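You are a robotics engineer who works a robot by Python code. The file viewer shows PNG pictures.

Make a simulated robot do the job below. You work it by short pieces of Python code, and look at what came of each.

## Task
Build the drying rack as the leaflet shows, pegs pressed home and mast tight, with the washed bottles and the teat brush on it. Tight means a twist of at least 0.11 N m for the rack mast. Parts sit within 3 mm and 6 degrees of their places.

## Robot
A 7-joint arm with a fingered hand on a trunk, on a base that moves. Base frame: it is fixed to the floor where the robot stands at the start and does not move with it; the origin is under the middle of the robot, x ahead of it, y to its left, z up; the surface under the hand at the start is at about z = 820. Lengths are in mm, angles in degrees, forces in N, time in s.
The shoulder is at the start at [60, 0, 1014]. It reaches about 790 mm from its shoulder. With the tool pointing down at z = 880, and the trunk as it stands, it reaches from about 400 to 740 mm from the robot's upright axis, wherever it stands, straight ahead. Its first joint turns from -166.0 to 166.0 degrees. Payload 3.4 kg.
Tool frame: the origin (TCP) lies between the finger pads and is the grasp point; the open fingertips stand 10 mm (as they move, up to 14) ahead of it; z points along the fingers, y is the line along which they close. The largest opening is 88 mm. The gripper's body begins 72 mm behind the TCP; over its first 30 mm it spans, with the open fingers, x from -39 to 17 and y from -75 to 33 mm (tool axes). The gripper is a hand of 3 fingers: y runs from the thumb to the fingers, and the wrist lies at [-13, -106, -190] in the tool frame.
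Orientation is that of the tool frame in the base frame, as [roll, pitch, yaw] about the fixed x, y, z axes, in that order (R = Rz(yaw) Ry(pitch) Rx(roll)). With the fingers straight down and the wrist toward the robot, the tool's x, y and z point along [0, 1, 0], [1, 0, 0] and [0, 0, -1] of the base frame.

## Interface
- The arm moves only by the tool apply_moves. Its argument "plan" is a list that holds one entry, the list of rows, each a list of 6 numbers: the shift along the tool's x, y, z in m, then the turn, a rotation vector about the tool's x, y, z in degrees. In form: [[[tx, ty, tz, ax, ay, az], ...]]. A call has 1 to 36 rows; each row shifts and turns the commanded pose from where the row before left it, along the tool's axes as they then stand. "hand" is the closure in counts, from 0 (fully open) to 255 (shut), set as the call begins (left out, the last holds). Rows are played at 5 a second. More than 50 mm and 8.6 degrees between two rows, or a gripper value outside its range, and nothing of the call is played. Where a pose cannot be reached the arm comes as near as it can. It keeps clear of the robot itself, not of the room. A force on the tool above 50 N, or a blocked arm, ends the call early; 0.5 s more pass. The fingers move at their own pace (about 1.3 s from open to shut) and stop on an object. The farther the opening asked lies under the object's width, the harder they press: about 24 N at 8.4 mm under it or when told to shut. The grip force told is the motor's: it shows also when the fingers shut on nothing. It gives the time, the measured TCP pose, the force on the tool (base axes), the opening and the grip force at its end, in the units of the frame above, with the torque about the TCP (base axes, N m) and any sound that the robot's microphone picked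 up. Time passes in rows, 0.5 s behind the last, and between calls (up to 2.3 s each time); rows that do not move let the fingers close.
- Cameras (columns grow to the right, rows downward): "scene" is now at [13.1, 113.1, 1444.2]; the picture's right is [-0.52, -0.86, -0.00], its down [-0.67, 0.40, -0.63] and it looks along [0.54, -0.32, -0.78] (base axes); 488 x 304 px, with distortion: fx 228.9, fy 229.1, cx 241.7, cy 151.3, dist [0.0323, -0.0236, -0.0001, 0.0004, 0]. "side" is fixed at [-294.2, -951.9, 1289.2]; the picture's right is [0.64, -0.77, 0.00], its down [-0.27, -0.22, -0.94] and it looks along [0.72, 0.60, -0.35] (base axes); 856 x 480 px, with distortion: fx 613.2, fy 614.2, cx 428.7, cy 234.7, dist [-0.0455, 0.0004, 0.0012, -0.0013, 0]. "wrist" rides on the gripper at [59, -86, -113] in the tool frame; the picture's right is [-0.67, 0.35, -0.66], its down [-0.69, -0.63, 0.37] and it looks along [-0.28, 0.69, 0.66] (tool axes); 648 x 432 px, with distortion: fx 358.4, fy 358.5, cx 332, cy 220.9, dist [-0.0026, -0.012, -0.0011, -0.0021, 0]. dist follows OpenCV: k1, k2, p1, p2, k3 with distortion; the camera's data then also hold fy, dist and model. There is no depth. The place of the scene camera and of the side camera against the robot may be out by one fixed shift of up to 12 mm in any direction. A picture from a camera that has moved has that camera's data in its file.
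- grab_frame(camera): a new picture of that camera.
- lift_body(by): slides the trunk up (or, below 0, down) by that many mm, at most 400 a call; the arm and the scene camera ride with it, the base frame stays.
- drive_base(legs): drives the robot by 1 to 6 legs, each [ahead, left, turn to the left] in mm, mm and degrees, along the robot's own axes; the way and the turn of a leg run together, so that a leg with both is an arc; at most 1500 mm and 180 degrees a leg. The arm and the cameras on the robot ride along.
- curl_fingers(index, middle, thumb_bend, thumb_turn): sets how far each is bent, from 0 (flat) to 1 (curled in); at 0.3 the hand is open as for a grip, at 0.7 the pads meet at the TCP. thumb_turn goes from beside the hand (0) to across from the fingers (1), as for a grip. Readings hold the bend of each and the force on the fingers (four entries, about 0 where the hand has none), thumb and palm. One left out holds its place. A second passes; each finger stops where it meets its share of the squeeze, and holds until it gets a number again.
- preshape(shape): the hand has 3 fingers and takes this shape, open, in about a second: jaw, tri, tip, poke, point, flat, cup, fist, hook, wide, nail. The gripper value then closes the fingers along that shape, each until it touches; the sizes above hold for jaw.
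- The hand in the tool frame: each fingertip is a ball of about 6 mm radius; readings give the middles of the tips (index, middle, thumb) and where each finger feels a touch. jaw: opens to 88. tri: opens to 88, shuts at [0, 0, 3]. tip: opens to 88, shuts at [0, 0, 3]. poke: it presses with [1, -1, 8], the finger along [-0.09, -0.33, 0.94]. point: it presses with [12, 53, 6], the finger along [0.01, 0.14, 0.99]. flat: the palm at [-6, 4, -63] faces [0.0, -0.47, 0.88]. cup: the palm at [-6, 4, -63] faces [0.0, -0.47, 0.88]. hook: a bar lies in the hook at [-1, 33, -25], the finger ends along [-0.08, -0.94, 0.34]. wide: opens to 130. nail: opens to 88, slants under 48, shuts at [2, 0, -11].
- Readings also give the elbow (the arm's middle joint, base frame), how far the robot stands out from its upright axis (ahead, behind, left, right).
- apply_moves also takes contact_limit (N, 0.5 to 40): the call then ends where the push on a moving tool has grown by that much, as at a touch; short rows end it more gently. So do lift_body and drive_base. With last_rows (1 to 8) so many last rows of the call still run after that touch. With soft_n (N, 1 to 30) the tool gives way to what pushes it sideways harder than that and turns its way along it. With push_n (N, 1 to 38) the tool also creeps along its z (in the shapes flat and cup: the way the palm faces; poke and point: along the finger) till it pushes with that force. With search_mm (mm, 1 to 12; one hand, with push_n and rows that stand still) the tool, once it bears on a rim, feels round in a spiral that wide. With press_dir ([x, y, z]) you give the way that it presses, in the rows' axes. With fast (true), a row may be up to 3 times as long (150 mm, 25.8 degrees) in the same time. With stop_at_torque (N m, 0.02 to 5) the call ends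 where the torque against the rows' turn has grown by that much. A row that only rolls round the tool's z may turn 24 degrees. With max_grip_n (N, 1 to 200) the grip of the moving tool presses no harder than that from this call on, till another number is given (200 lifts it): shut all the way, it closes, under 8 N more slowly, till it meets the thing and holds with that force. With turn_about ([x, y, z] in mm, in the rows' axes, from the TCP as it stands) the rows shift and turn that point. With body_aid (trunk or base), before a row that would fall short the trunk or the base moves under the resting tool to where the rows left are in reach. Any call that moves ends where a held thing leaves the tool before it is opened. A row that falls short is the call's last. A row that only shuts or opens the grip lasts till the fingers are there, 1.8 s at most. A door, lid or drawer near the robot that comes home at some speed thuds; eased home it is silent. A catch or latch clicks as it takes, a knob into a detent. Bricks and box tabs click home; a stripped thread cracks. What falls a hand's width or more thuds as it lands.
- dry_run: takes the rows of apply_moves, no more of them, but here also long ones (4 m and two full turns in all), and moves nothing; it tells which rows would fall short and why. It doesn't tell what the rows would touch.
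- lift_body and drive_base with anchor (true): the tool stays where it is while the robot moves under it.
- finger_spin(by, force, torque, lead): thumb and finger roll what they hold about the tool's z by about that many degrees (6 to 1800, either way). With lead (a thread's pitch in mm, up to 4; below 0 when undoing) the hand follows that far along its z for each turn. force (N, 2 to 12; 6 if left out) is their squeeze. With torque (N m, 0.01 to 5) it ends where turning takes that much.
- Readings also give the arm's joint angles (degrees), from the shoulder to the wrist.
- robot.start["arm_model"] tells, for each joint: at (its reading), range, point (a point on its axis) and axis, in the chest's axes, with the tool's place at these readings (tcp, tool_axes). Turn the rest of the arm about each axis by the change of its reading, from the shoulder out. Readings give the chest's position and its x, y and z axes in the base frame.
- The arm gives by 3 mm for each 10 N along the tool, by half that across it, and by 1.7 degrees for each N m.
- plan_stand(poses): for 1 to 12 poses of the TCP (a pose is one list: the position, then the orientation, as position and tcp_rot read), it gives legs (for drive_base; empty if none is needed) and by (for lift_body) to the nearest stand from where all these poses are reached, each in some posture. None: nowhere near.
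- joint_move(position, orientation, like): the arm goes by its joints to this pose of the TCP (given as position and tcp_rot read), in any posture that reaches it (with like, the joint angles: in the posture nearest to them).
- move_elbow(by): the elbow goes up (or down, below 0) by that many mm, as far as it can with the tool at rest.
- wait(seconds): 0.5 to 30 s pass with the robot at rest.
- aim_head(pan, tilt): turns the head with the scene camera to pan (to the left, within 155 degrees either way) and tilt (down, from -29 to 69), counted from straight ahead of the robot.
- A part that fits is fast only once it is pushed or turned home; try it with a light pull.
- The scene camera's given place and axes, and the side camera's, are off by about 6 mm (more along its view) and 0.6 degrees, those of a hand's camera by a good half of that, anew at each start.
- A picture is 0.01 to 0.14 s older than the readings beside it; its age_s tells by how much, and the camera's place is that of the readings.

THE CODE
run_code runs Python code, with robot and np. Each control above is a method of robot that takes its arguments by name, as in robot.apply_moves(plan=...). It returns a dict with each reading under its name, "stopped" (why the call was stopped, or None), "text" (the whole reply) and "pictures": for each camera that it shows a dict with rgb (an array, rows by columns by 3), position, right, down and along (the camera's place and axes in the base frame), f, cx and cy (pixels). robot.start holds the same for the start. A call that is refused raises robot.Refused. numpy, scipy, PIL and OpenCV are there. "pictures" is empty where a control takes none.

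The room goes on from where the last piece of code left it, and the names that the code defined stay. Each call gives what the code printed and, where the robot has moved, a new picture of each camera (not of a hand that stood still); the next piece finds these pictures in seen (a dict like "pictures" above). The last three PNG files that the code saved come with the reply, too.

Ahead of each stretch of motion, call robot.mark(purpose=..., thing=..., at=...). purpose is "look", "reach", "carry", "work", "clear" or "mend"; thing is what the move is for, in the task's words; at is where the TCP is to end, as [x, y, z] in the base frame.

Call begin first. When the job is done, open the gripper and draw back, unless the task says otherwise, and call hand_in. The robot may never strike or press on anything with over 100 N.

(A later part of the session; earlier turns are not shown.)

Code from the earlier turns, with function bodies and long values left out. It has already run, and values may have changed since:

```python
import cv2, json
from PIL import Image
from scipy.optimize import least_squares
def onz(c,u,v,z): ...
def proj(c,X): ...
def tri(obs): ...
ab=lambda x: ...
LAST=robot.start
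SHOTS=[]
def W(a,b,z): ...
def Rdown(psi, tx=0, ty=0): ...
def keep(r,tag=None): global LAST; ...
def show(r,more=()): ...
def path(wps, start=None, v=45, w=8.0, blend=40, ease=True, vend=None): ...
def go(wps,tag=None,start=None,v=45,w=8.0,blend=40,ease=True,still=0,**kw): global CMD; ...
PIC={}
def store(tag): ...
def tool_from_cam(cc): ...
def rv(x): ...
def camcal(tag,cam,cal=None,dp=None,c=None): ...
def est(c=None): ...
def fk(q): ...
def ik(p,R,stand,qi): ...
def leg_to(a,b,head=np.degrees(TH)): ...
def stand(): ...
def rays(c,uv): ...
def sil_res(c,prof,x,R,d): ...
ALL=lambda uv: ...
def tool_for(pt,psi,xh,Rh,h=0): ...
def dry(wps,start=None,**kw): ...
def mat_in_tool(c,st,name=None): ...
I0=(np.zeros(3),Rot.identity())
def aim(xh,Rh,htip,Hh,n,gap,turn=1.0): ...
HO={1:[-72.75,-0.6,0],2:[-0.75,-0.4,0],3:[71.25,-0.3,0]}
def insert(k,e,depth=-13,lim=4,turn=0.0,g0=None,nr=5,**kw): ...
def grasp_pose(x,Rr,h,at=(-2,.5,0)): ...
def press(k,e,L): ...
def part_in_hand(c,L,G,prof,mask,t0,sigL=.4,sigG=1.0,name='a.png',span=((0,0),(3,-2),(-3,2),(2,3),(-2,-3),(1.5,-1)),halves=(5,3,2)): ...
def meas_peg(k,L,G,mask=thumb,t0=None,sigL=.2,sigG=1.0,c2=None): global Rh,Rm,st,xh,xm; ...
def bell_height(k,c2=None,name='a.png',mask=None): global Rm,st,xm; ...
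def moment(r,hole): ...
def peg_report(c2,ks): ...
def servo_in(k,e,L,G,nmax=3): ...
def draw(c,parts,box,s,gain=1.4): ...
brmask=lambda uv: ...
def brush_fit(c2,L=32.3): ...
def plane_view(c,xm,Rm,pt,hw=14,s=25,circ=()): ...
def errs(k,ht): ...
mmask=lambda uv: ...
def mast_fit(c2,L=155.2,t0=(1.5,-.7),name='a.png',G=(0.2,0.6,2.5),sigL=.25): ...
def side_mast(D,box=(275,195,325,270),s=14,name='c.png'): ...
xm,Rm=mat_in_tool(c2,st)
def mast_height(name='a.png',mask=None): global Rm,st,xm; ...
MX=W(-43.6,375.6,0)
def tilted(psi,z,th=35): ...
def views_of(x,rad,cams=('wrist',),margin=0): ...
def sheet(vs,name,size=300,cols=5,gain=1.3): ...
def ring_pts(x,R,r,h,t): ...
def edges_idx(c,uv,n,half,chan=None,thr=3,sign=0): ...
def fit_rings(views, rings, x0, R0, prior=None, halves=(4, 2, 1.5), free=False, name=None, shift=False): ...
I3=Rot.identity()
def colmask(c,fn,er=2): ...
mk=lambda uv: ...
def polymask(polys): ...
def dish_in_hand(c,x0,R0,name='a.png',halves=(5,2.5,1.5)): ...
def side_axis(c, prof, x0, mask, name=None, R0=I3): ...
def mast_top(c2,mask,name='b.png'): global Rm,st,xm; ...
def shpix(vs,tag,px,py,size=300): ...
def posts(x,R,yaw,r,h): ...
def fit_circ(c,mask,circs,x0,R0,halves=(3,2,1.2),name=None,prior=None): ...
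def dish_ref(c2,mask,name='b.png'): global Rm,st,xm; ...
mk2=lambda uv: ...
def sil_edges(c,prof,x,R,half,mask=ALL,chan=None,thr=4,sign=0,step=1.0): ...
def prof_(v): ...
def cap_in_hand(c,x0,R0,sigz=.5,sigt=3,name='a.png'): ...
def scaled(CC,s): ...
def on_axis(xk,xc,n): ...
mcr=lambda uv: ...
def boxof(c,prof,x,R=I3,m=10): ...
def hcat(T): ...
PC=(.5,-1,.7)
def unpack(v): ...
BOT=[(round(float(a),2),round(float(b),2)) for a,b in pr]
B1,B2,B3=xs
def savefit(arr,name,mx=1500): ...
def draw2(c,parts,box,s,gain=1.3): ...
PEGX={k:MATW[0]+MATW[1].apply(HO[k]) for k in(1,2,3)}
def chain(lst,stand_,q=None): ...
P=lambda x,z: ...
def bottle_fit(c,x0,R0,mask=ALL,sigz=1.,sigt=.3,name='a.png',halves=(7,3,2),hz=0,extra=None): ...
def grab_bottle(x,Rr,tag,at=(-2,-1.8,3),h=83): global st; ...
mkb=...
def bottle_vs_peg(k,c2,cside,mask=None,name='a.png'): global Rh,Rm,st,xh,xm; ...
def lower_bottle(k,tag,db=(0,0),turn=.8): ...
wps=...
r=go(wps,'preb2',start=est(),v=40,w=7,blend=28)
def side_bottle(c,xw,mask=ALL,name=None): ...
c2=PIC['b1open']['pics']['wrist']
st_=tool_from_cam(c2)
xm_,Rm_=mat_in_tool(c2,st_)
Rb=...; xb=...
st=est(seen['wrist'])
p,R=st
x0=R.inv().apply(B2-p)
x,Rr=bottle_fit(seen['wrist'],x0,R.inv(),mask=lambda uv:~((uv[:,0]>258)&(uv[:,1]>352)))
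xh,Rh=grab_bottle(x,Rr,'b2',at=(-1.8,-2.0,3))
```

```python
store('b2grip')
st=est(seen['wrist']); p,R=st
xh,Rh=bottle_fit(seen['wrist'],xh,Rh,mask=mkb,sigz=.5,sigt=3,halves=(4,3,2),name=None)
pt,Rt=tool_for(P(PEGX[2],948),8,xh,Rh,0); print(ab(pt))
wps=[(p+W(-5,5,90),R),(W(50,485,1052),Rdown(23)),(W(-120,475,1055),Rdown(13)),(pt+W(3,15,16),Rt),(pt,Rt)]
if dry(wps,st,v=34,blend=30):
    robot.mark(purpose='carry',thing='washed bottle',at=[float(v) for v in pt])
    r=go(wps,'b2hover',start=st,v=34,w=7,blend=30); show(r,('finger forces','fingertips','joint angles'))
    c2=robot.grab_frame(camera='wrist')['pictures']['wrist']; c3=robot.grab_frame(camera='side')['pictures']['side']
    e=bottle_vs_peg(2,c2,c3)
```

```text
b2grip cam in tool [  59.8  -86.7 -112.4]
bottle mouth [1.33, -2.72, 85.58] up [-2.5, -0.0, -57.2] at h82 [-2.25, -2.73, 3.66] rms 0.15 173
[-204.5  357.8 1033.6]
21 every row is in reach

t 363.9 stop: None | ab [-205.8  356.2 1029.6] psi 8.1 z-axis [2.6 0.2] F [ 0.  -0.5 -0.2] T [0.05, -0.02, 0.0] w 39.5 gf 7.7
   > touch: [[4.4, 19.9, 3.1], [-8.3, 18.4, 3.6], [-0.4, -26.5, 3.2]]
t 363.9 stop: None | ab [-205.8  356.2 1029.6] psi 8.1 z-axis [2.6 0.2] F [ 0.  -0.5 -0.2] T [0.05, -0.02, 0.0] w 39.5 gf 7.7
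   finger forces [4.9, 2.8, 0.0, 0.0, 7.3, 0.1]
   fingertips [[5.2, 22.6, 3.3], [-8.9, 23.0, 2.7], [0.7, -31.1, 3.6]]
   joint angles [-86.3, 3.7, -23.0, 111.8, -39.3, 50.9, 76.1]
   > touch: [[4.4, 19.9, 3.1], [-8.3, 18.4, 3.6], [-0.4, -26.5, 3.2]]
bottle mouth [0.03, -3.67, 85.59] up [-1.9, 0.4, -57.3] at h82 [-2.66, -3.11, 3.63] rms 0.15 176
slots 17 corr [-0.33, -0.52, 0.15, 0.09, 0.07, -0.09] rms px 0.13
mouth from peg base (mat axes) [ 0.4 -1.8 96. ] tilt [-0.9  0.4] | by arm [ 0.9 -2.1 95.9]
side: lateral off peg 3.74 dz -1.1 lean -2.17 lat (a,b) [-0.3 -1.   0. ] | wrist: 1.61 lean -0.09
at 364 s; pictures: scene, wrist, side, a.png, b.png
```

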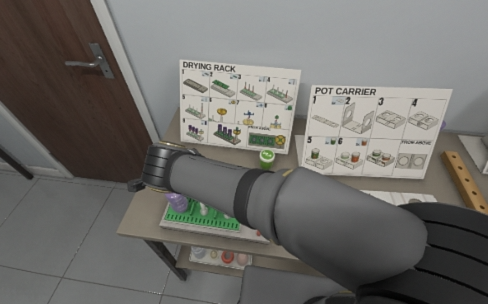

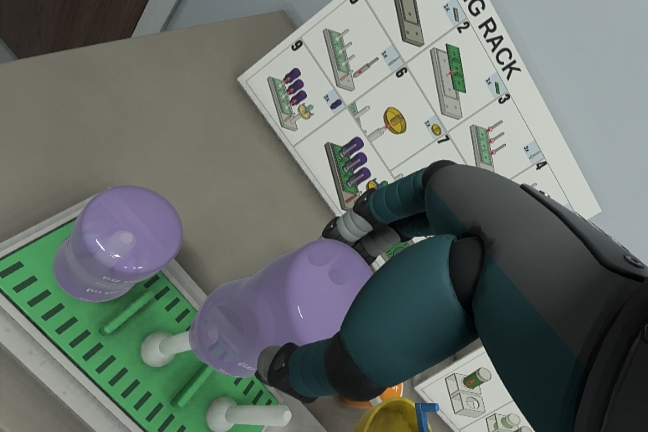

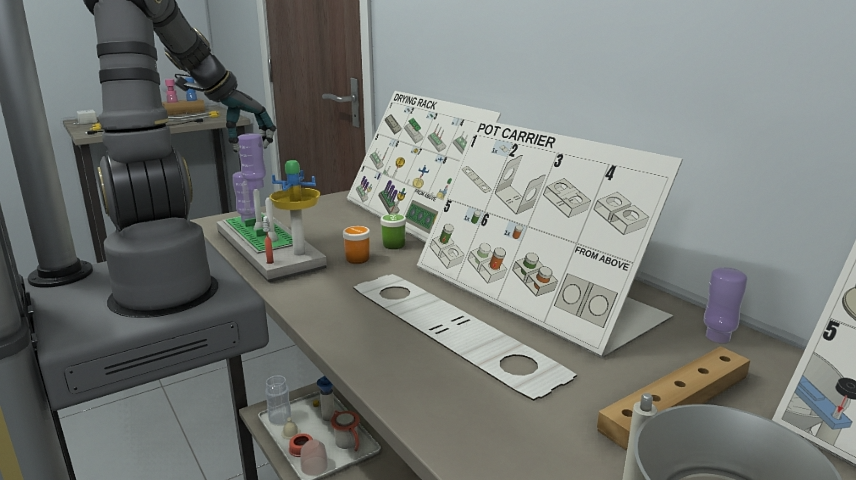

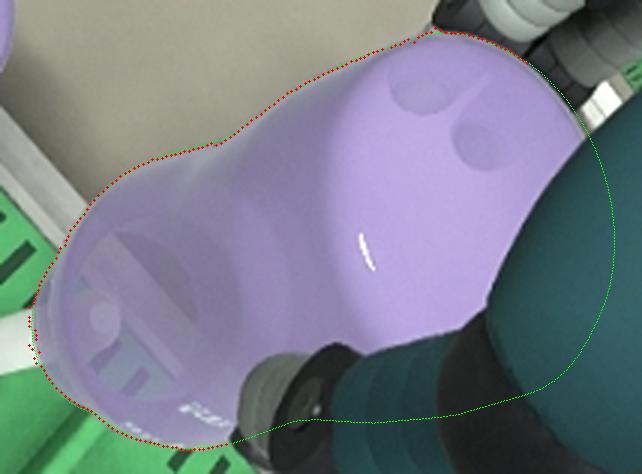

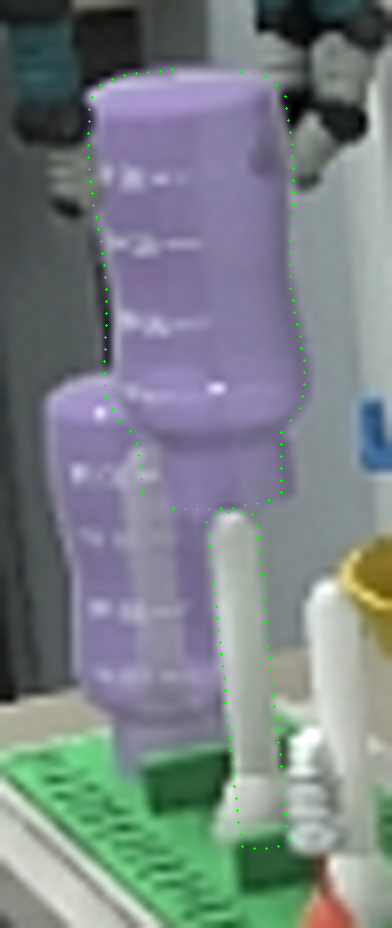

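```python
store('b2hover')
def lower_bottle(k,tag,db=(0,0),turn=.8):
    n=Rm.as_matrix()[:,2]; H=xm+Rm.apply(np.array(HO[k])+[db[0],db[1],0])
    p1,R1=aim(xh,Rh,0,H,n,75,turn); p2,_=aim(xh,Rh,0,H,n,-1.5,turn)
    robot.mark(purpose='carry',thing='washed bottle',at=[float(v) for v in st[0]+st[1].apply(p2)])
    r=go([(p1,R1),(p2,R1)],tag,start=I0,v=5,w=1,blend=5,contact_limit=2.5); show(r,('finger forces','fingertips')); return r
r=lower_bottle(2,'b2lower',db=(.2,-.3))
c2=robot.grab_frame(camera='wrist')['pictures']['wrist']; c3=robot.grab_frame(camera='side')['pictures']['side']
e=bottle_vs_peg(2,c2,c3)
```

```text
b2hover cam in tool [  58.5  -85.8 -113.3]
t 368.8 stop: stopped in row 21: the force on the tool changed by as much as was asked; the commanded pose now lies on the row's line, as far along as the tool got | ab [-206.   358.7  936.9] psi 8.3 z-axis [2.2 0.6] F [-0.1 -0.5  1.6] T [0.03, 0.03, -0.01] w 39.5 gf 8.0
   > touch: [[4.0, 18.5, 4.4], [-8.1, 18.9, 3.4], [0.1, -26.8, 2.6]]
t 368.8 stop: stopped in row 21: the force on the tool changed by as much as was asked; the commanded pose now lies on the row's line, as far along as the tool got | ab [-206.   358.7  936.9] psi 8.3 z-axis [2.2 0.6] F [-0.1 -0.5  1.6] T [0.03, 0.03, -0.01] w 39.5 gf 8.0
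   finger forces [5.0, 2.8, 0.0, 0.0, 7.6, 0.0]
   fingertips [[5.2, 22.6, 3.3], [-8.9, 23.0, 2.7], [-0.3, -31.1, 2.9]]
   > touch: [[4.0, 18.5, 4.4], [-8.1, 18.9, 3.4], [0.1, -26.8, 2.6]]
bottle mouth [0.89, -4.14, 85.31] up [-2.5, 0.6, -57.2] at h82 [-2.67, -3.28, 3.39] rms 0.15 179
slots 12 corr [-1.06, -0.45, -0.09, 0.02, -0.02, -0.05] rms px 0.08
mouth from peg base (mat axes) [-1.1 -0.3  3.3] tilt [0.1 0.3] | by arm [ 0.  -0.6  3.5]
side: lateral off peg -1.50 dz -2.1 lean -0.12 lat (a,b) [-0.3 -1.   0. ] | wrist: 0.61 lean -0.37
at 369 s; pictures: scene, wrist, side, a.png, b.png
```

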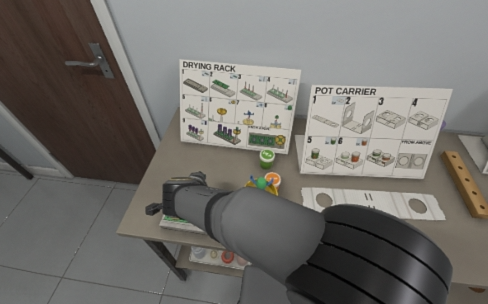

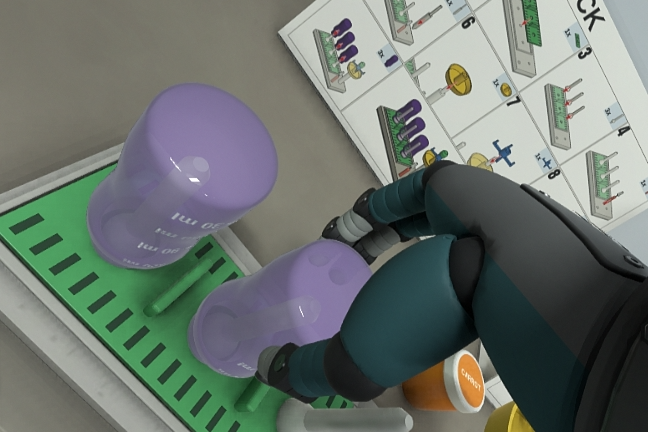

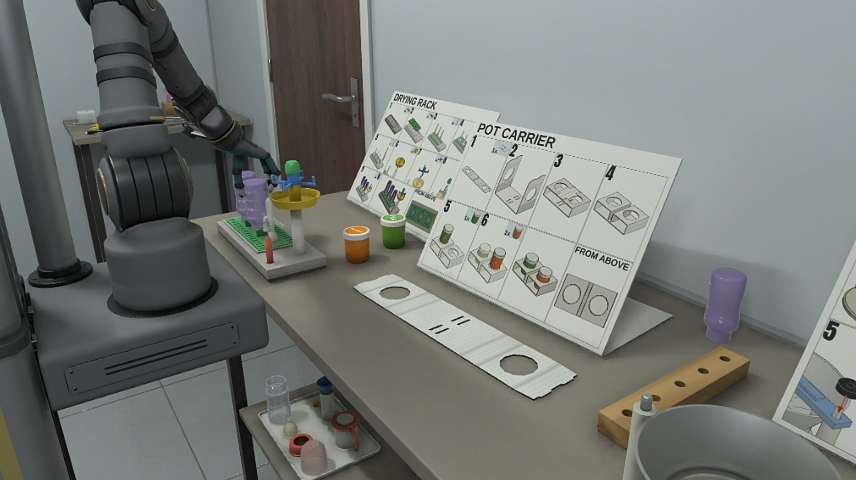

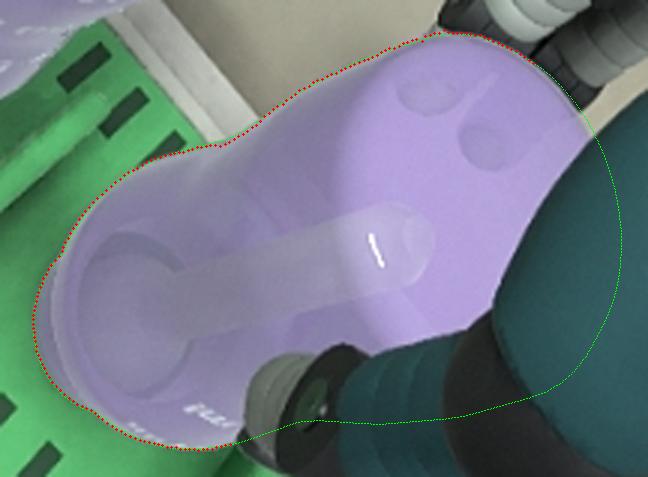

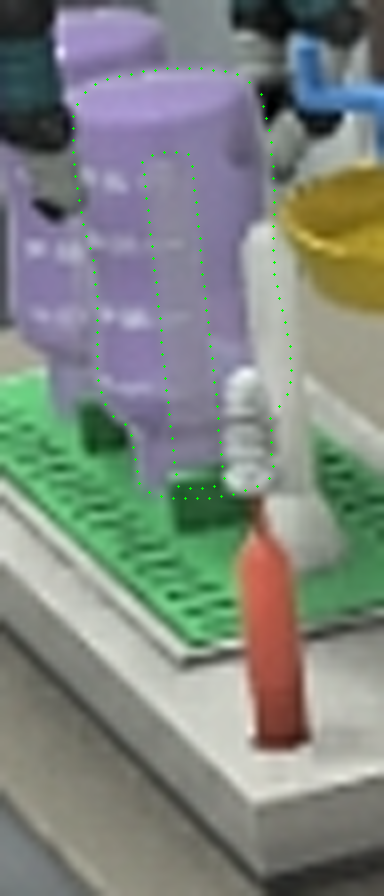

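```python
store('b2set')
# sphere model of the hand (tool frame)
HS_=[]
for xk,xt in((12,5),(-16,-9)):
    for s_,(y_,z_) in zip((0,.4,.8,1),((41,3),(53,-25),(50,-50),(30,-75))): HS_.append((xt+(xk-xt)*s_,y_,z_,9))
HS_+=[(0,-42,3,8),(0,-50,-30,12),(0,-46,-60,16)]
for x_ in(-31,9):
    for y_ in(-67,-20,25):
        for z_ in(-78,-98): HS_.append((x_,y_,z_,10))
for s_ in np.linspace(0,1,4): HS_.append((-13,-55-51*s_,-115-75*s_,48))
HS_+=[(59,-86,-113,30),(35,-90,-135,18)]; HS_=np.array(HS_,float)
def board(c00,c10,c11):
    u=np.linspace(0,1,60); return (c00[None,None]+u[:,None,None]*(c10-c00)+u[None,:,None]*(c11-c10)).reshape(-1,3)
LF2=board(W(94,554,820),W(509,593,820),W(495,738,1084)); LF3=board(W(1100,640,820),W(725,640,820),W(725,790,1084))
from scipy.spatial import cKDTree
T2,T3=cKDTree(LF2),cKDTree(LF3)
def clear_(p,R,bottle=None):
    S=HS_ if bottle is None else np.vstack([HS_]+[np.r_[bottle[0]+bottle[1].apply([0,0,h_]),25][None] for h_ in(20,50,85)])
    q=p+R.apply(S[:,:3]); d2=T2.query(q)[0]-S[:,3]; d3=T3.query(q)[0]-S[:,3]; return d2.min(),int(d2.argmin()),d3.min(),868-(np.array([ab(x_)[1] for x_ in q])+S[:,3]).max()
R3=Rdown(50,0,-33); G3=np.array([-1.8,-2,3.])
g3=lambda z,da=0,db=0:P(B3,z)+W(da,db,0)-R3.apply(G3)
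p0=W(-206+500-123,358.7+4,1060); R0_=Rdown(8)
w3=[(W(480,500,1050),Rdown(30,0,-15)),(g3(985,52,-130),R3),(g3(958,48,-15),R3),(g3(952),R3)]
rows,out=path(w3+[(g3(903),R3)],(p0,R0_),36,7,30); q,e=ik(p0,R0_,(500,44,1065),np.array([-70,5,0,110,-40,50,76.]))
for pp,RR in out:
    q,e=ik(pp,RR,(500,44,1065),q); print(np.round(ab(pp)),np.round(q),round(e,1),np.round(clear_(pp,RR)))
print(robot.plan_stand(poses=[[float(v) for v in np.r_[g3(z),R3.as_euler('xyz',degrees=True)]] for z in(903,952)])['text'])
```

```text
b2set cam in tool [  58.   -87.2 -113.6]
[ 187.  370. 1059.] [-61.  -2.  -0. 113. -38.  51.  71.] 0.0 [237.   4. 613. 435.]
[ 219.  384. 1058.] [-56.  -6.  -1. 117. -37.  48.  64.] 0.0 [227.   4. 580. 421.]
[ 250.  398. 1057.] [-51.  -9.  -1. 121. -36.  44.  56.] 0.0 [217.   4. 548. 407.]
[ 282.  412. 1056.] [-45. -12.  -1. 124. -33.  41.  46.] 0.0 [207.   4. 516. 394.]
[ 314.  426. 1055.] [-38. -15.  -1. 126. -29.  37.  35.] 0.0 [197.   4. 483. 380.]
[ 346.  440. 1054.] [-32. -16.  -1. 127. -24.  34.  22.] 0.0 [187.   4. 451. 366.]
[ 378.  455. 1053.] [-25. -16.  -2. 128. -17.  31.   8.] 0.0 [177.   4. 419. 353.]
[ 409.  469. 1052.] [-17. -15.  -2. 128.  -8.  29.  -8.] 0.0 [167.   4. 387. 340.]
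[ 441.  483. 1051.] [-10. -14.  -2. 126.   2.  28. -25.] 0.0 [157.   4. 355. 327.]
[ 472.  498. 1049.] [ -3. -11.  -2. 124.  12.  28. -42.] 0.0 [145.   4. 323. 312.]
[ 498.  520. 1042.] [  2.  -6.  -1. 122.  21.  27. -58.] 0.0 [125.   4. 291. 293.]
[ 521.  544. 1031.] [  7.  -1.  -0. 118.  31.  25. -73.] 0.0 [102.   4. 260. 271.]
[ 544.  569. 1021.] [ 10.   5.  -0. 114.  39.  24. -88.] 0.0 [ 80.   4. 229. 249.]
[ 566.  593. 1011.] [  14.   11.    0.  109.   47.   25. -102.] 0.0 [ 65.   0. 198. 227.]
[ 589.  617. 1001.] [  16.   17.    0.  104.   53.   26. -113.] 0.0 [ 57.   1. 161. 206.]
[610. 643. 990.] [  18.   24.    0.   97.   56.   28. -122.] 0.0 [ 55.   1. 124. 182.]
[619. 675. 981.] [  18.   32.   -0.   88.   55.   29. -121.] 0.0 [ 52.   2.  93. 151.]
[618. 709. 973.] [  16.   39.   -0.   77.   50.   30. -115.] 0.0 [ 50.   2.  75. 117.]
[616. 743. 965.] [  15.   48.   -1.   64.   45.   32. -108.] 0.0 [51. 22. 68. 83.]
[598. 770. 958.] [ 12.  55.  -1.  53.  39.  33. -99.] 0.0 [39. 22. 87. 56.]
[571. 780. 941.] [ 10.  58.  -0.  51.  37.  31. -96.] 0.0 [ 34.  22. 106.  46.]
[568. 781. 917.] [ 10.  60.   0.  52.  38.  28. -99.] 0.0 [ 30.  23. 106.  45.]
[568. 781. 905.] [  10.   61.    0.   52.   40.   27. -100.] 0.0 [ 30.  23. 105.  45.]
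legs: [[225.0, -300.0, 0.0]]
by: -200.0
at 369 s; pictures: scene, wrist, side
```

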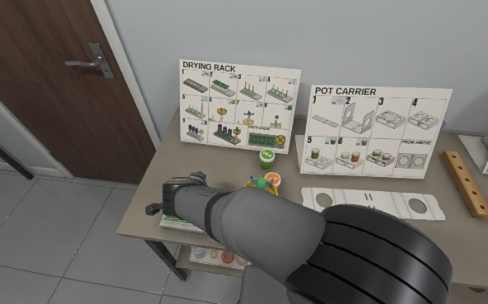

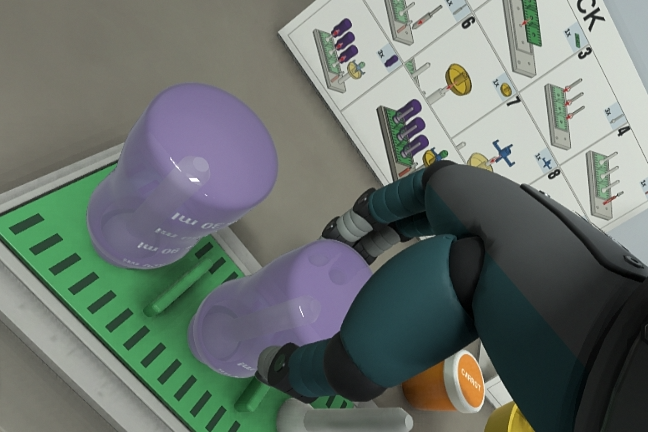

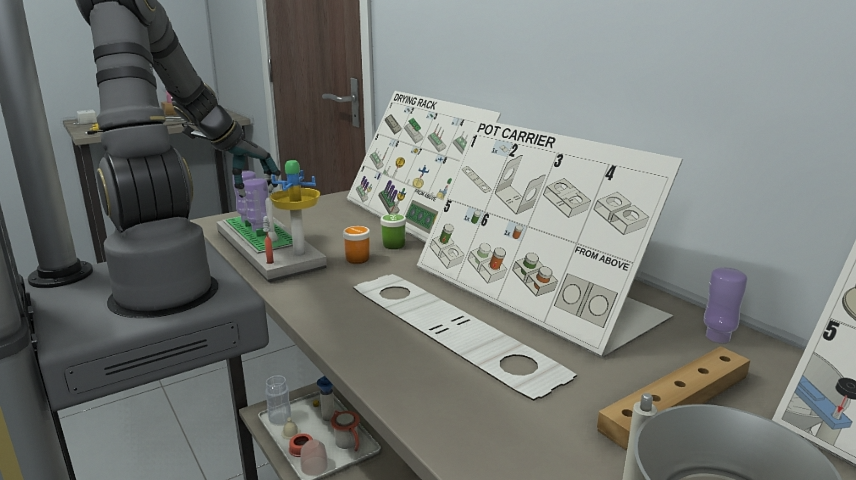

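```python
st=est(seen['wrist']); p,R=st
pw=W(235,535,1020)
wps=[(p+[0,0,72],R),(W(-140,510,1035),Rdown(15,0,-5)),(W(40,540,1030),Rdown(30,0,-18)),(pw,Rdown(46,0,-30))]
ok=dry(wps,st,v=42,w=7,blend=30)
rows,out=path(wps,st,42,7,30); q=np.array(LAST['joint angles'])
for pp,RR in out:
    q,e=ik(pp,RR,(123,40,1065),q); print(np.round(ab(pp)),np.round(q),round(e,1),np.round(clear_(pp,RR)))
print([np.round(clear_(pw+W(d,4*d/377,0),wps[-1][1])[0]) for d in range(0,380,50)])
# height of the hand over cap / cross / dish during the swing
m=1e9
for pp,RR in path(wps,st,6,1,30)[1]:
    qq=pp+RR.apply(HS_[:,:3]); rad=np.hypot(*(qq[:,:2]-MX[:2]).T); m=min(m,(np.hypot(np.maximum(rad-46,0),np.maximum(qq[:,2]-1023,0))-HS_[:,3]).min())
print('mast stack clearance',m, leg_to(500,43))
```

```text
16 every row is in reach

[-205.  358.  958.] [-68.  10.  -4. 119. -50.  41.  91.] 0.0 [346.   4. 953. 447.]
[-203.  362.  999.] [-64.   6.  -1. 116. -45.  46.  82.] 0.0 [352.   4. 957. 443.]
[-189.  395. 1016.] [-57.   5.  -0. 113. -42.  45.  72.] 0.0 [328.   4. 938. 410.]
[-173.  433. 1022.] [-51.   6.  -0. 110. -39.  41.  62.] 0.0 [299.   4. 913. 372.]
[-157.  471. 1028.] [-44.   9.  -0. 106. -35.  39.  52.] 0.0 [270.   4. 886. 335.]
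[-135.  505. 1034.] [-38.  11.  -0. 103. -30.  37.  40.] 0.0 [238.   4. 856. 301.]
[ -96.  517. 1034.] [-33.   8.  -0. 106. -28.  34.  30.] 0.0 [201.   4. 818. 289.]
[ -55.  524. 1033.] [-27.   5.  -0. 110. -24.  30.  19.] 0.0 [164.   4. 780. 283.]
[ -14.  531. 1032.] [-21.   3.  -0. 113. -19.  26.   5.] 0.0 [129.   4. 743. 278.]
[  26.  537. 1030.] [-15.   1.  -0. 116. -11.  23. -11.] 0.0 [ 98.   4. 705. 273.]
[  68.  539. 1029.] [ -8.  -0.  -1. 118.   1.  21. -32.] 0.0 [ 76.   4. 663. 274.]
[ 109.  538. 1026.] [ -1.  -2.  -1. 121.  18.  20. -58.] 0.0 [ 71.   4. 622. 277.]
[ 150.  537. 1024.] [  7.  -2.  -1. 122.  36.  21. -84.] 0.0 [ 75.   4. 581. 281.]
[ 192.  536. 1022.] [  15.   -0.   -1.  121.   48.   25. -106.] 0.0 [ 80.   4. 540. 285.]
[ 221.  535. 1021.] [  20.    1.   -0.  120.   54.   29. -117.] 0.0 [ 83.   4. 512. 287.]
[ 235.  535. 1020.] [  23.    2.   -0.  119.   56.   31. -123.] 0.0 [ 84.   4. 498. 289.]
[np.float64(84.0), np.float64(88.0), np.float64(91.0), np.float64(95.0), np.float64(99.0), np.float64(102.0), np.float64(106.0), np.float64(120.0)]
mast stack clearance 53.311212881194805 [2.787726677263527, -376.8137990317994, -0.0581527291407582]
at 369 s; pictures: scene, wrist, side
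```

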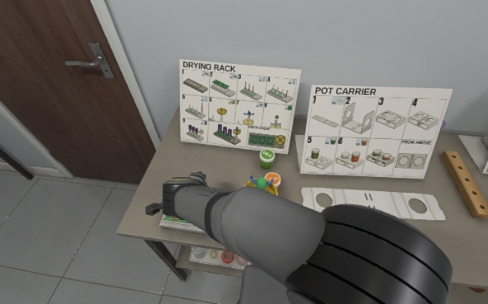

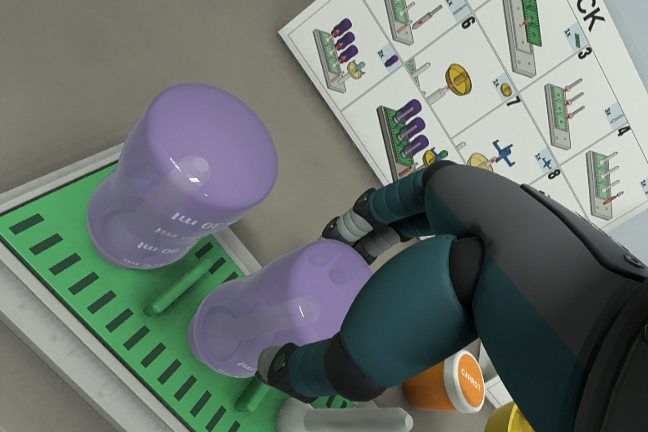

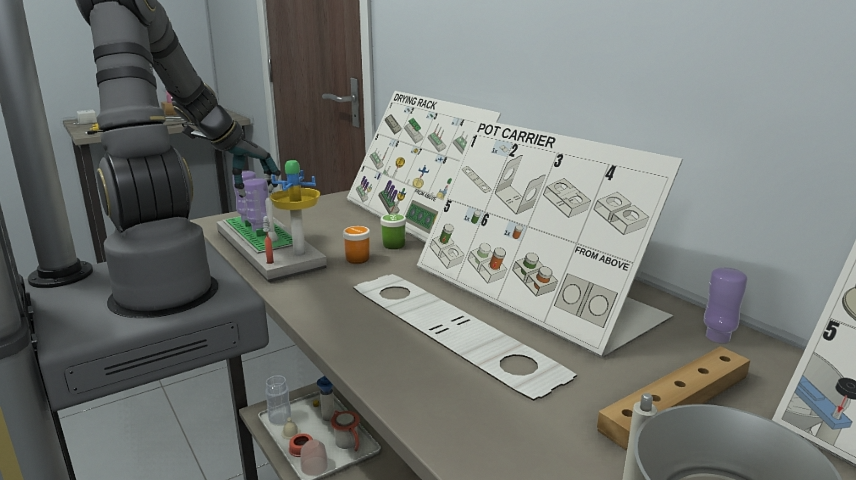

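```python
T=[]
fp=lambda z:np.array([W(a_,b_,z) for a_,b_ in [(230+i*27,306) for i in range(21)]+[(770,306-i*26) for i in range(21)]])
for t,cam in(('start','scene'),('predish','scene'),('preb1','scene'),('preb1','side')):
    c=camcal(t,cam); im=c['rgb'].copy()
    for z,col in((0,(255,0,0)),(250,(0,0,255))):
        q=fp(z); k=((q-c['position'])@c['along'])/np.linalg.norm(q-c['position'],axis=1)>.6
        if k.sum():
            for u in proj(c,q[k]): cv2.circle(im,(int(u[0]),int(u[1])),1,col,-1)
    T.append(cv2.resize(im,(856,int(856*im.shape[0]/im.shape[1])),interpolation=cv2.INTER_CUBIC))
savefit(np.vstack([hcat(T[:2]),hcat(T[2:])]),'a.png',1712)
print(LAST['stands out'])
```

```text
[371.0, 263.0, 398.0, 280.0]
at 369 s; pictures: a.png
```

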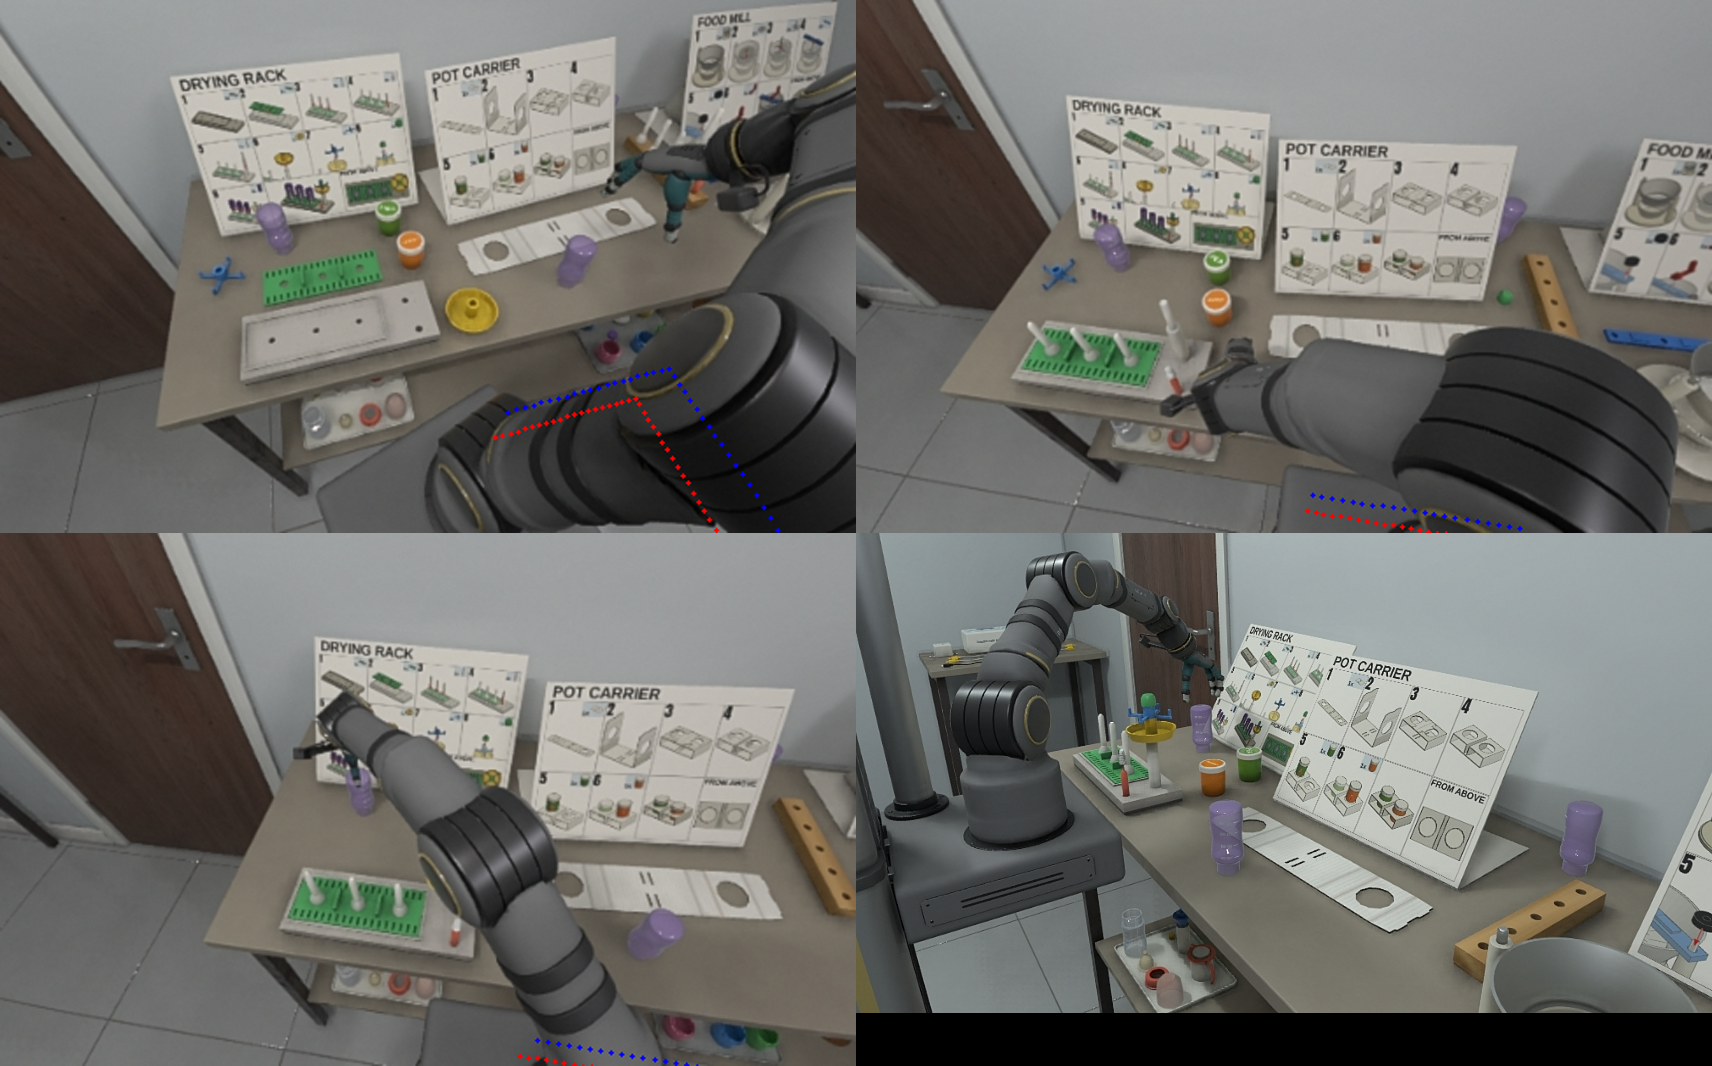

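```python
pt_=W(700,100,0)
for s in SHOTS:
    if 'scene' in s['pics']:
        c=s['pics']['scene']; d=pt_-c['position']; print(s['tag'],s['r'].get('head pan, tilt'),np.round(ab(np.array(c['along'])),2),round(float(d@c['along']/np.linalg.norm(d)),2))
print([ (t,PIC[t]['r'].get('head pan, tilt'),PIC[t]['r'].get('robot x, y, heading')) for t in list(PIC)[:10]])
T=[]
for t in PIC:
    for cam in('scene','wrist'):
        if cam in PIC[t]['pics']:
            c=camcal(t,cam); d=pt_-c['position']
            if d@c['along']/np.linalg.norm(d)>.65:
                uv=proj(c,pt_)[0]; h,w=c['rgb'].shape[:2]
                if 0<uv[0]<w and 0<uv[1]<h: print(t,cam,uv)
```

```text
start [-31.1, 51.2] [ 0.2  0.6 -0.8] 0.8
[('start', [-31.1, 51.2], [0.6, -1.0, -0.2]), ('way1', [-31.1, 51.2], [0.6, -1.0, -0.2]), ('premat', [-31.1, 51.2], [0.6, -1.0, -0.2]), ('matgrip', [-31.1, 51.2], [0.6, -1.0, -0.2]), ('mathover', [-31.1, 51.2], [0.6, -1.0, -0.2]), ('matset', [-31.1, 51.2], [0.6, -1.0, -0.2]), ('matclear', [-31.1, 51.2], [0.6, -1.0, -0.2]), ('stand2', [8.0, 50.0], [-52.4, -342.0, -16.2]), ('prep1', [8.0, 50.0], [-52.4, -342.0, -16.2]), ('p1grip', [8.0, 50.0], [-52.4, -342.0, -16.2])]
start scene [372.7 264.4]
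way1 scene [372.6 264.1]
premat scene [372.7 264.3]
matgrip scene [372.7 264.2]
mathover scene [372.6 264.3]
matset scene [372.6 264.3]
matclear scene [372.6 264.3]
mastspun wrist [312.1 428.7]
at 369 s; pictures: none, as the robot has not moved
```

```python
c=camcal('matset','scene'); s=3; im=cv2.resize(np.clip(c['rgb']*1.25,0,255).astype(np.uint8),None,fx=s,fy=s,interpolation=cv2.INTER_CUBIC)
for z,col in((0,(255,0,0)),(250,(0,0,255))):
    q=fp(z); k=((q-c['position'])@c['along'])/np.linalg.norm(q-c['position'],axis=1)>.6
    for u in proj(c,q[k]): cv2.circle(im,(int(u[0]*s),int(u[1]*s)),2,col,-1)
Image.fromarray(im).save('a.png')
```

```text
at 369 s; pictures: a.png
```

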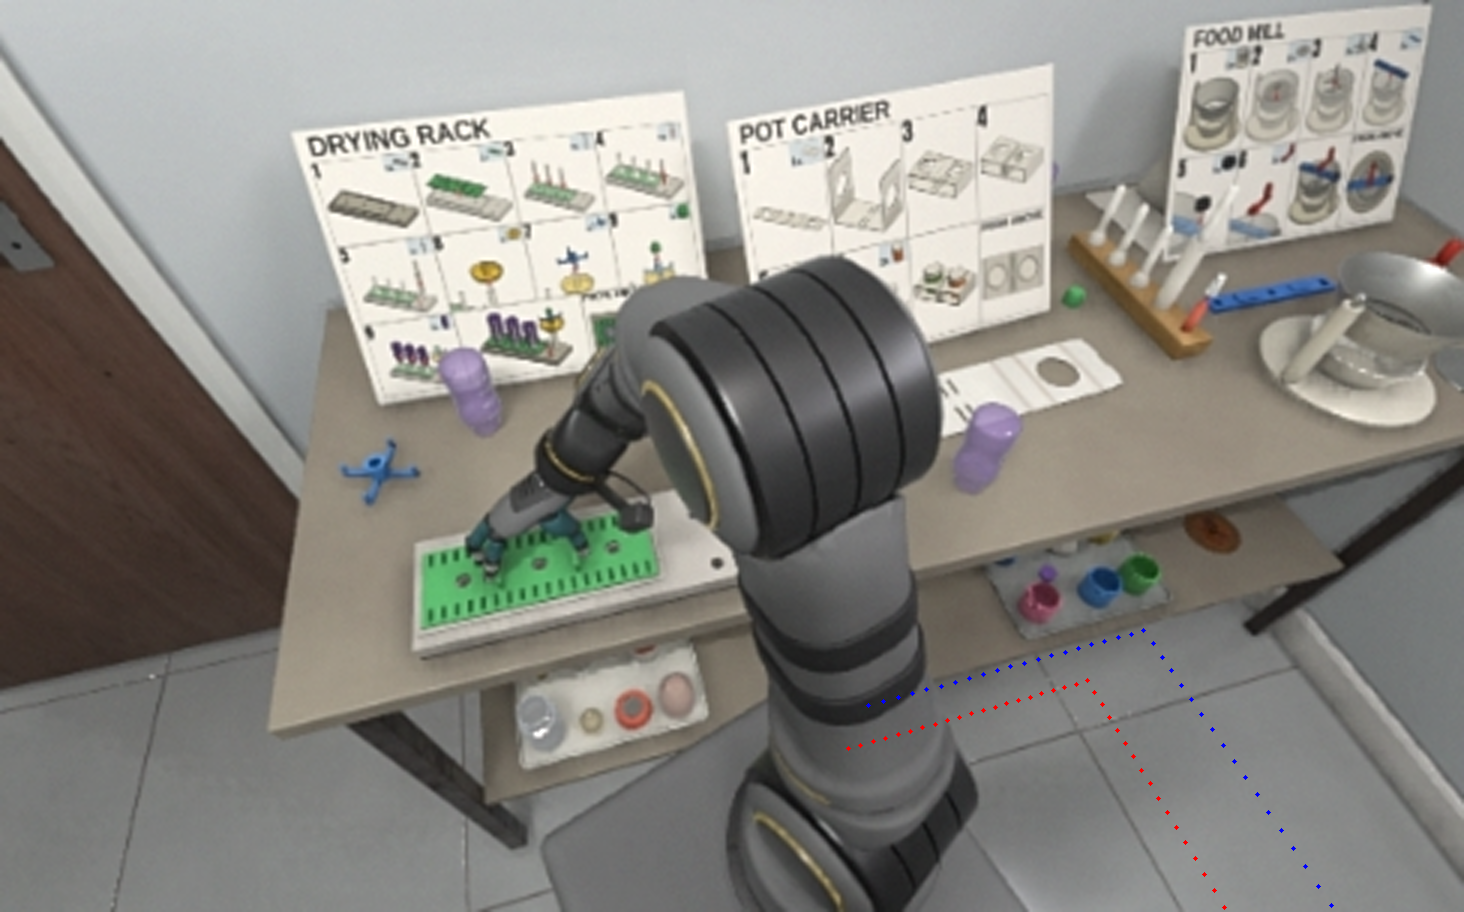

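```python
p,R=st
robot.mark(purpose='clear',thing='washed bottle',at=[float(v) for v in p+[0,0,60]])
r=keep(robot.apply_moves(plan=[[[0.]*6]*2],hand=50),'b2open'); show(r,('finger forces',))
assert r['grip_width']>58
PIC['b2open']=dict(pics={k:robot.grab_frame(camera=k)['pictures'][k] for k in('wrist','side')},r=dict(LAST))
robot.mark(purpose='reach',thing='washed bottle',at=[float(v) for v in g3(952)])
r=go(wps,'toright',start=est(),v=40,w=7,blend=30); show(r,('joint angles','elbow','stands out'))
print('elbow',ab(np.array(r['elbow'])))
PIC['toright']=dict(pics={k:robot.grab_frame(camera=k)['pictures'][k] for k in('wrist','side','scene')},r=dict(LAST))
assert r['stopped'] is None and r['elbow'][2]>1100
r=keep(robot.drive_base(legs=[leg_to(500,42)]),'drive3'); show(r,('joint angles','elbow')); print(stand())
```

```text
t 370.3 stop: None | ab [-206.1  358.8  936.7] psi 8.3 z-axis [2.2 0.7] F [-0.3  0.3 -0.5] T [0.0, 0.0, 0.0] w 72.3 gf 0.1
   finger forces [0.1, 0.0, 0.0, 0.0, 0.0, 0.0]
t 374.3 stop: None | ab [ 238.9  534.2 1018.1] psi 46.1 z-axis [19.5 20.8] F [0.  0.6 0.1] T [0.0, 0.01, 0.01] w 72.3 gf 0.0
t 374.3 stop: None | ab [ 238.9  534.2 1018.1] psi 46.1 z-axis [19.5 20.8] F [0.  0.6 0.1] T [0.0, 0.01, 0.01] w 72.3 gf 0.0
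   joint angles [-40.8, 5.8, -66.9, 119.4, 64.4, 35.2, -128.1]
   elbow [110.8, -162.6, 1322.0]
   stands out [541.0, 263.0, 263.0, 280.0]
elbow [ 125.6  151.5 1322. ]
t 376.9 stop: None | ab [ 620.4  536.6 1017.6] psi 46.0 z-axis [19.6 20.8] F [-0.5 -0.5 -0.8] T [0.03, 0.0, -0.02] w 72.3 gf 0.1
   joint angles [-40.7, 5.9, -66.8, 119.4, 64.4, 35.2, -128.1]
   elbow [11.7, -525.0, 1324.6]
(array([506.5,  41.3]), -16.2)
at 377 s; pictures: scene, wrist, side
```

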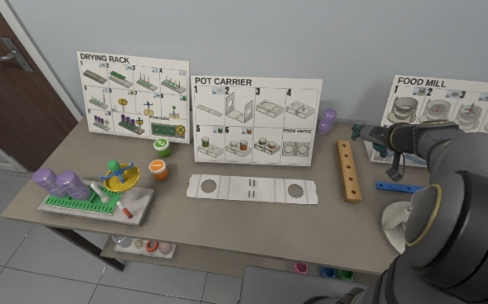

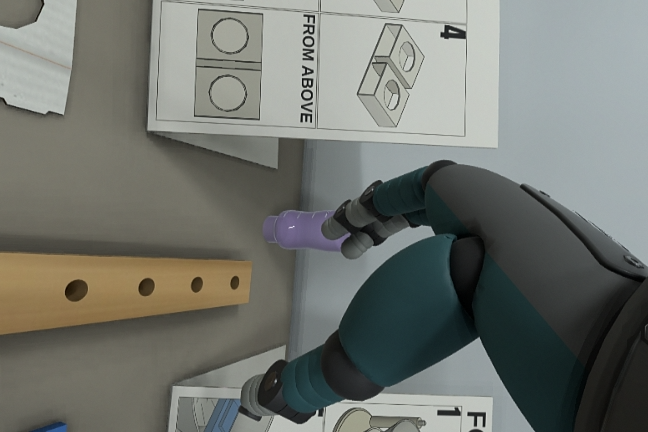

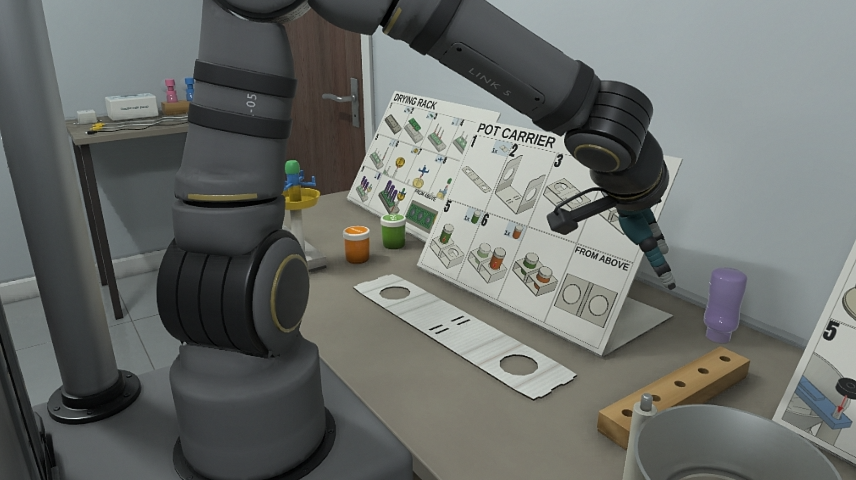

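```python
store('stand3')
cw=camcal('stand3','wrist'); cs=camcal('stand3','side'); cc=camcal('stand3','scene')
X1,r1=tri([(cw,498,147),(cs,682,158),(cc,324,79)]); X0,r0_=tri([(cw,148,130),(cs,603,353),(cc,311,166)]); print('leaflet corners',ab(X0),r0_,ab(X1),r1)
X2,r2=tri([(cw,492,396),(cc,394,76)]); print('mill leaflet top left',ab(X2),r2, 'bottom',ab(onz(cw,171,385,820)))
st=est(seen['wrist']); p,R=st
x,Rr=bottle_fit(seen['wrist'],R.inv().apply(B3-p),R.inv(),mask=lambda uv:uv[:,0]<322,halves=(4,2,1.5),sigz=.5); print(ab(p+R.apply(x)))
side_bottle(seen['side'],B3)
w3=[(g3(985,50,-110),R3),(g3(960,44,-22),R3),(g3(952),R3)]
dry(w3+[(g3(903),R3)],st,v=30,w=7,blend=25)
print([np.round(clear_(pp,RR)[::2]).tolist() for pp,RR in path(w3+[(g3(903),R3)],st,30,7,25)[1]])
```

```text
stand3 cam in tool [  59.   -86.3 -113.5]
leaflet corners [513.3 588.1 831. ] [0.6, 1.2, 1.8] [ 499.7  734.2 1085.7] [1.2, 0.6, 1.4]
mill leaflet top left [ 723.3  787.2 1083.6] [0.1, 0.1] bottom [728.8 650.4 820. ]
bottle mouth [-25.53, 203.82, 244.22] up [-28.6, 0.3, -49.7] at h82 [-66.44, 204.31, 173.16] rms 0.19 91
[572.4 782.6 820.1]
side: lateral 0.92 dz 0.58 lean 0.22
12 every row is in reach

[[127.0, 184.0], [104.0, 165.0], [82.0, 148.0], [65.0, 123.0], [55.0, 101.0], [47.0, 83.0], [51.0, 73.0], [43.0, 76.0], [31.0, 97.0], [32.0, 108.0], [30.0, 106.0], [30.0, 105.0]]
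at 377 s; pictures: scene, wrist, side, a.png
```

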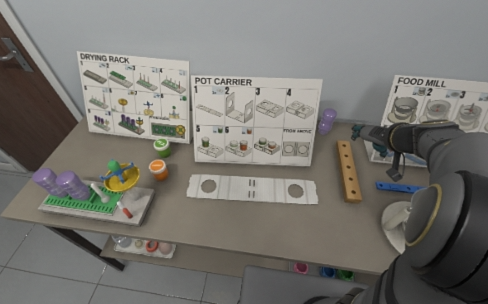

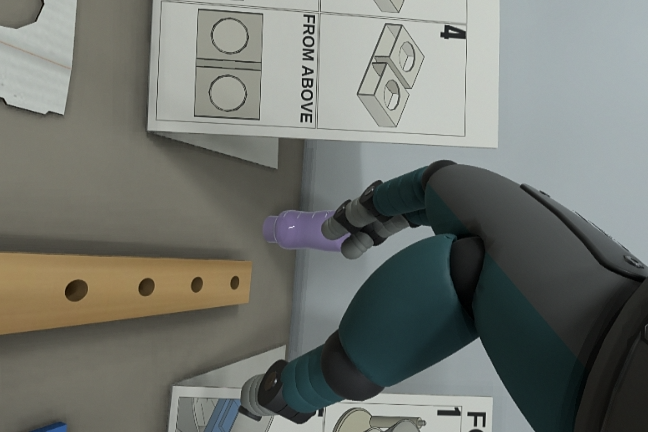

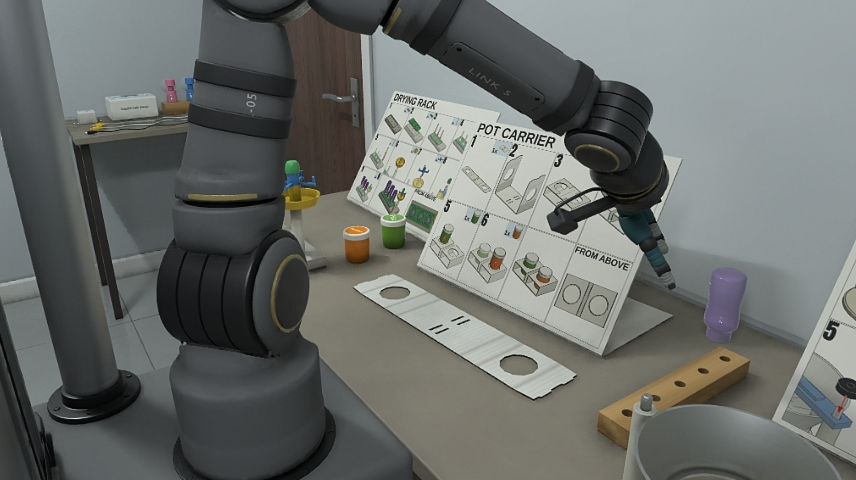

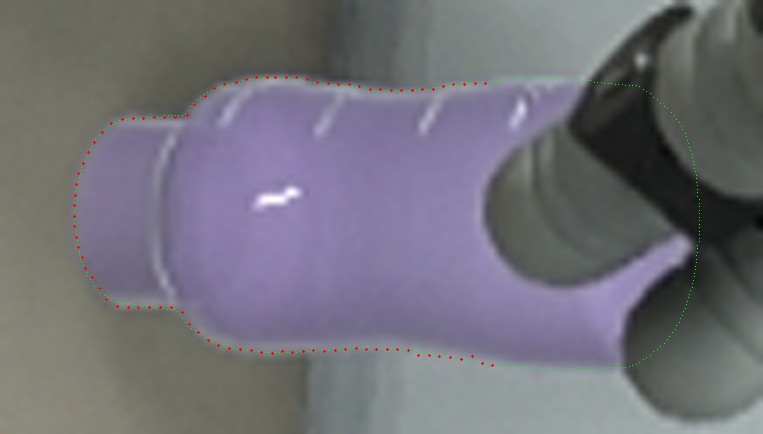

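```python
LF2=board(W(94,550,820),W(514,582,820),W(500,734,1086)); T2=cKDTree(LF2)
B3=W(572.2,782.2,820); R3=Rdown(53,0,-33)
w3=[(g3(988,50,-110),R3),(g3(962,42,-22),R3),(g3(952),R3)]
print([np.round(clear_(pp,RR)[::2]).tolist() for pp,RR in path(w3+[(g3(903),R3)],st,30,7,25)[1]])
if dry(w3+[(g3(903),R3)],st,v=30,w=7,blend=25):
    r=go(w3,'preb3',start=st,v=28,w=7,blend=22); show(r,('joint angles','elbow'))
```

```text
[[119.0, 184.0], [97.0, 165.0], [76.0, 147.0], [59.0, 122.0], [50.0, 99.0], [42.0, 81.0], [47.0, 72.0], [39.0, 76.0], [30.0, 94.0], [32.0, 104.0], [31.0, 101.0], [31.0, 100.0]]
12 every row is in reach

t 380.0 stop: None | ab [567.2 780.3 954.5] psi 53.1 z-axis [18.7 24.8] F [ 0.2 -0.   0.4] T [0.01, -0.01, -0.01] w 72.3 gf 0.1
t 380.0 stop: None | ab [567.2 780.3 954.5] psi 53.1 z-axis [18.7 24.8] F [ 0.2 -0.   0.4] T [0.01, -0.01, -0.01] w 72.3 gf 0.1
   joint angles [-8.8, 65.0, -45.7, 47.8, 82.6, 47.8, -107.9]
   elbow [199.1, -573.5, 1152.3]
at 380 s; pictures: scene, wrist, side
```

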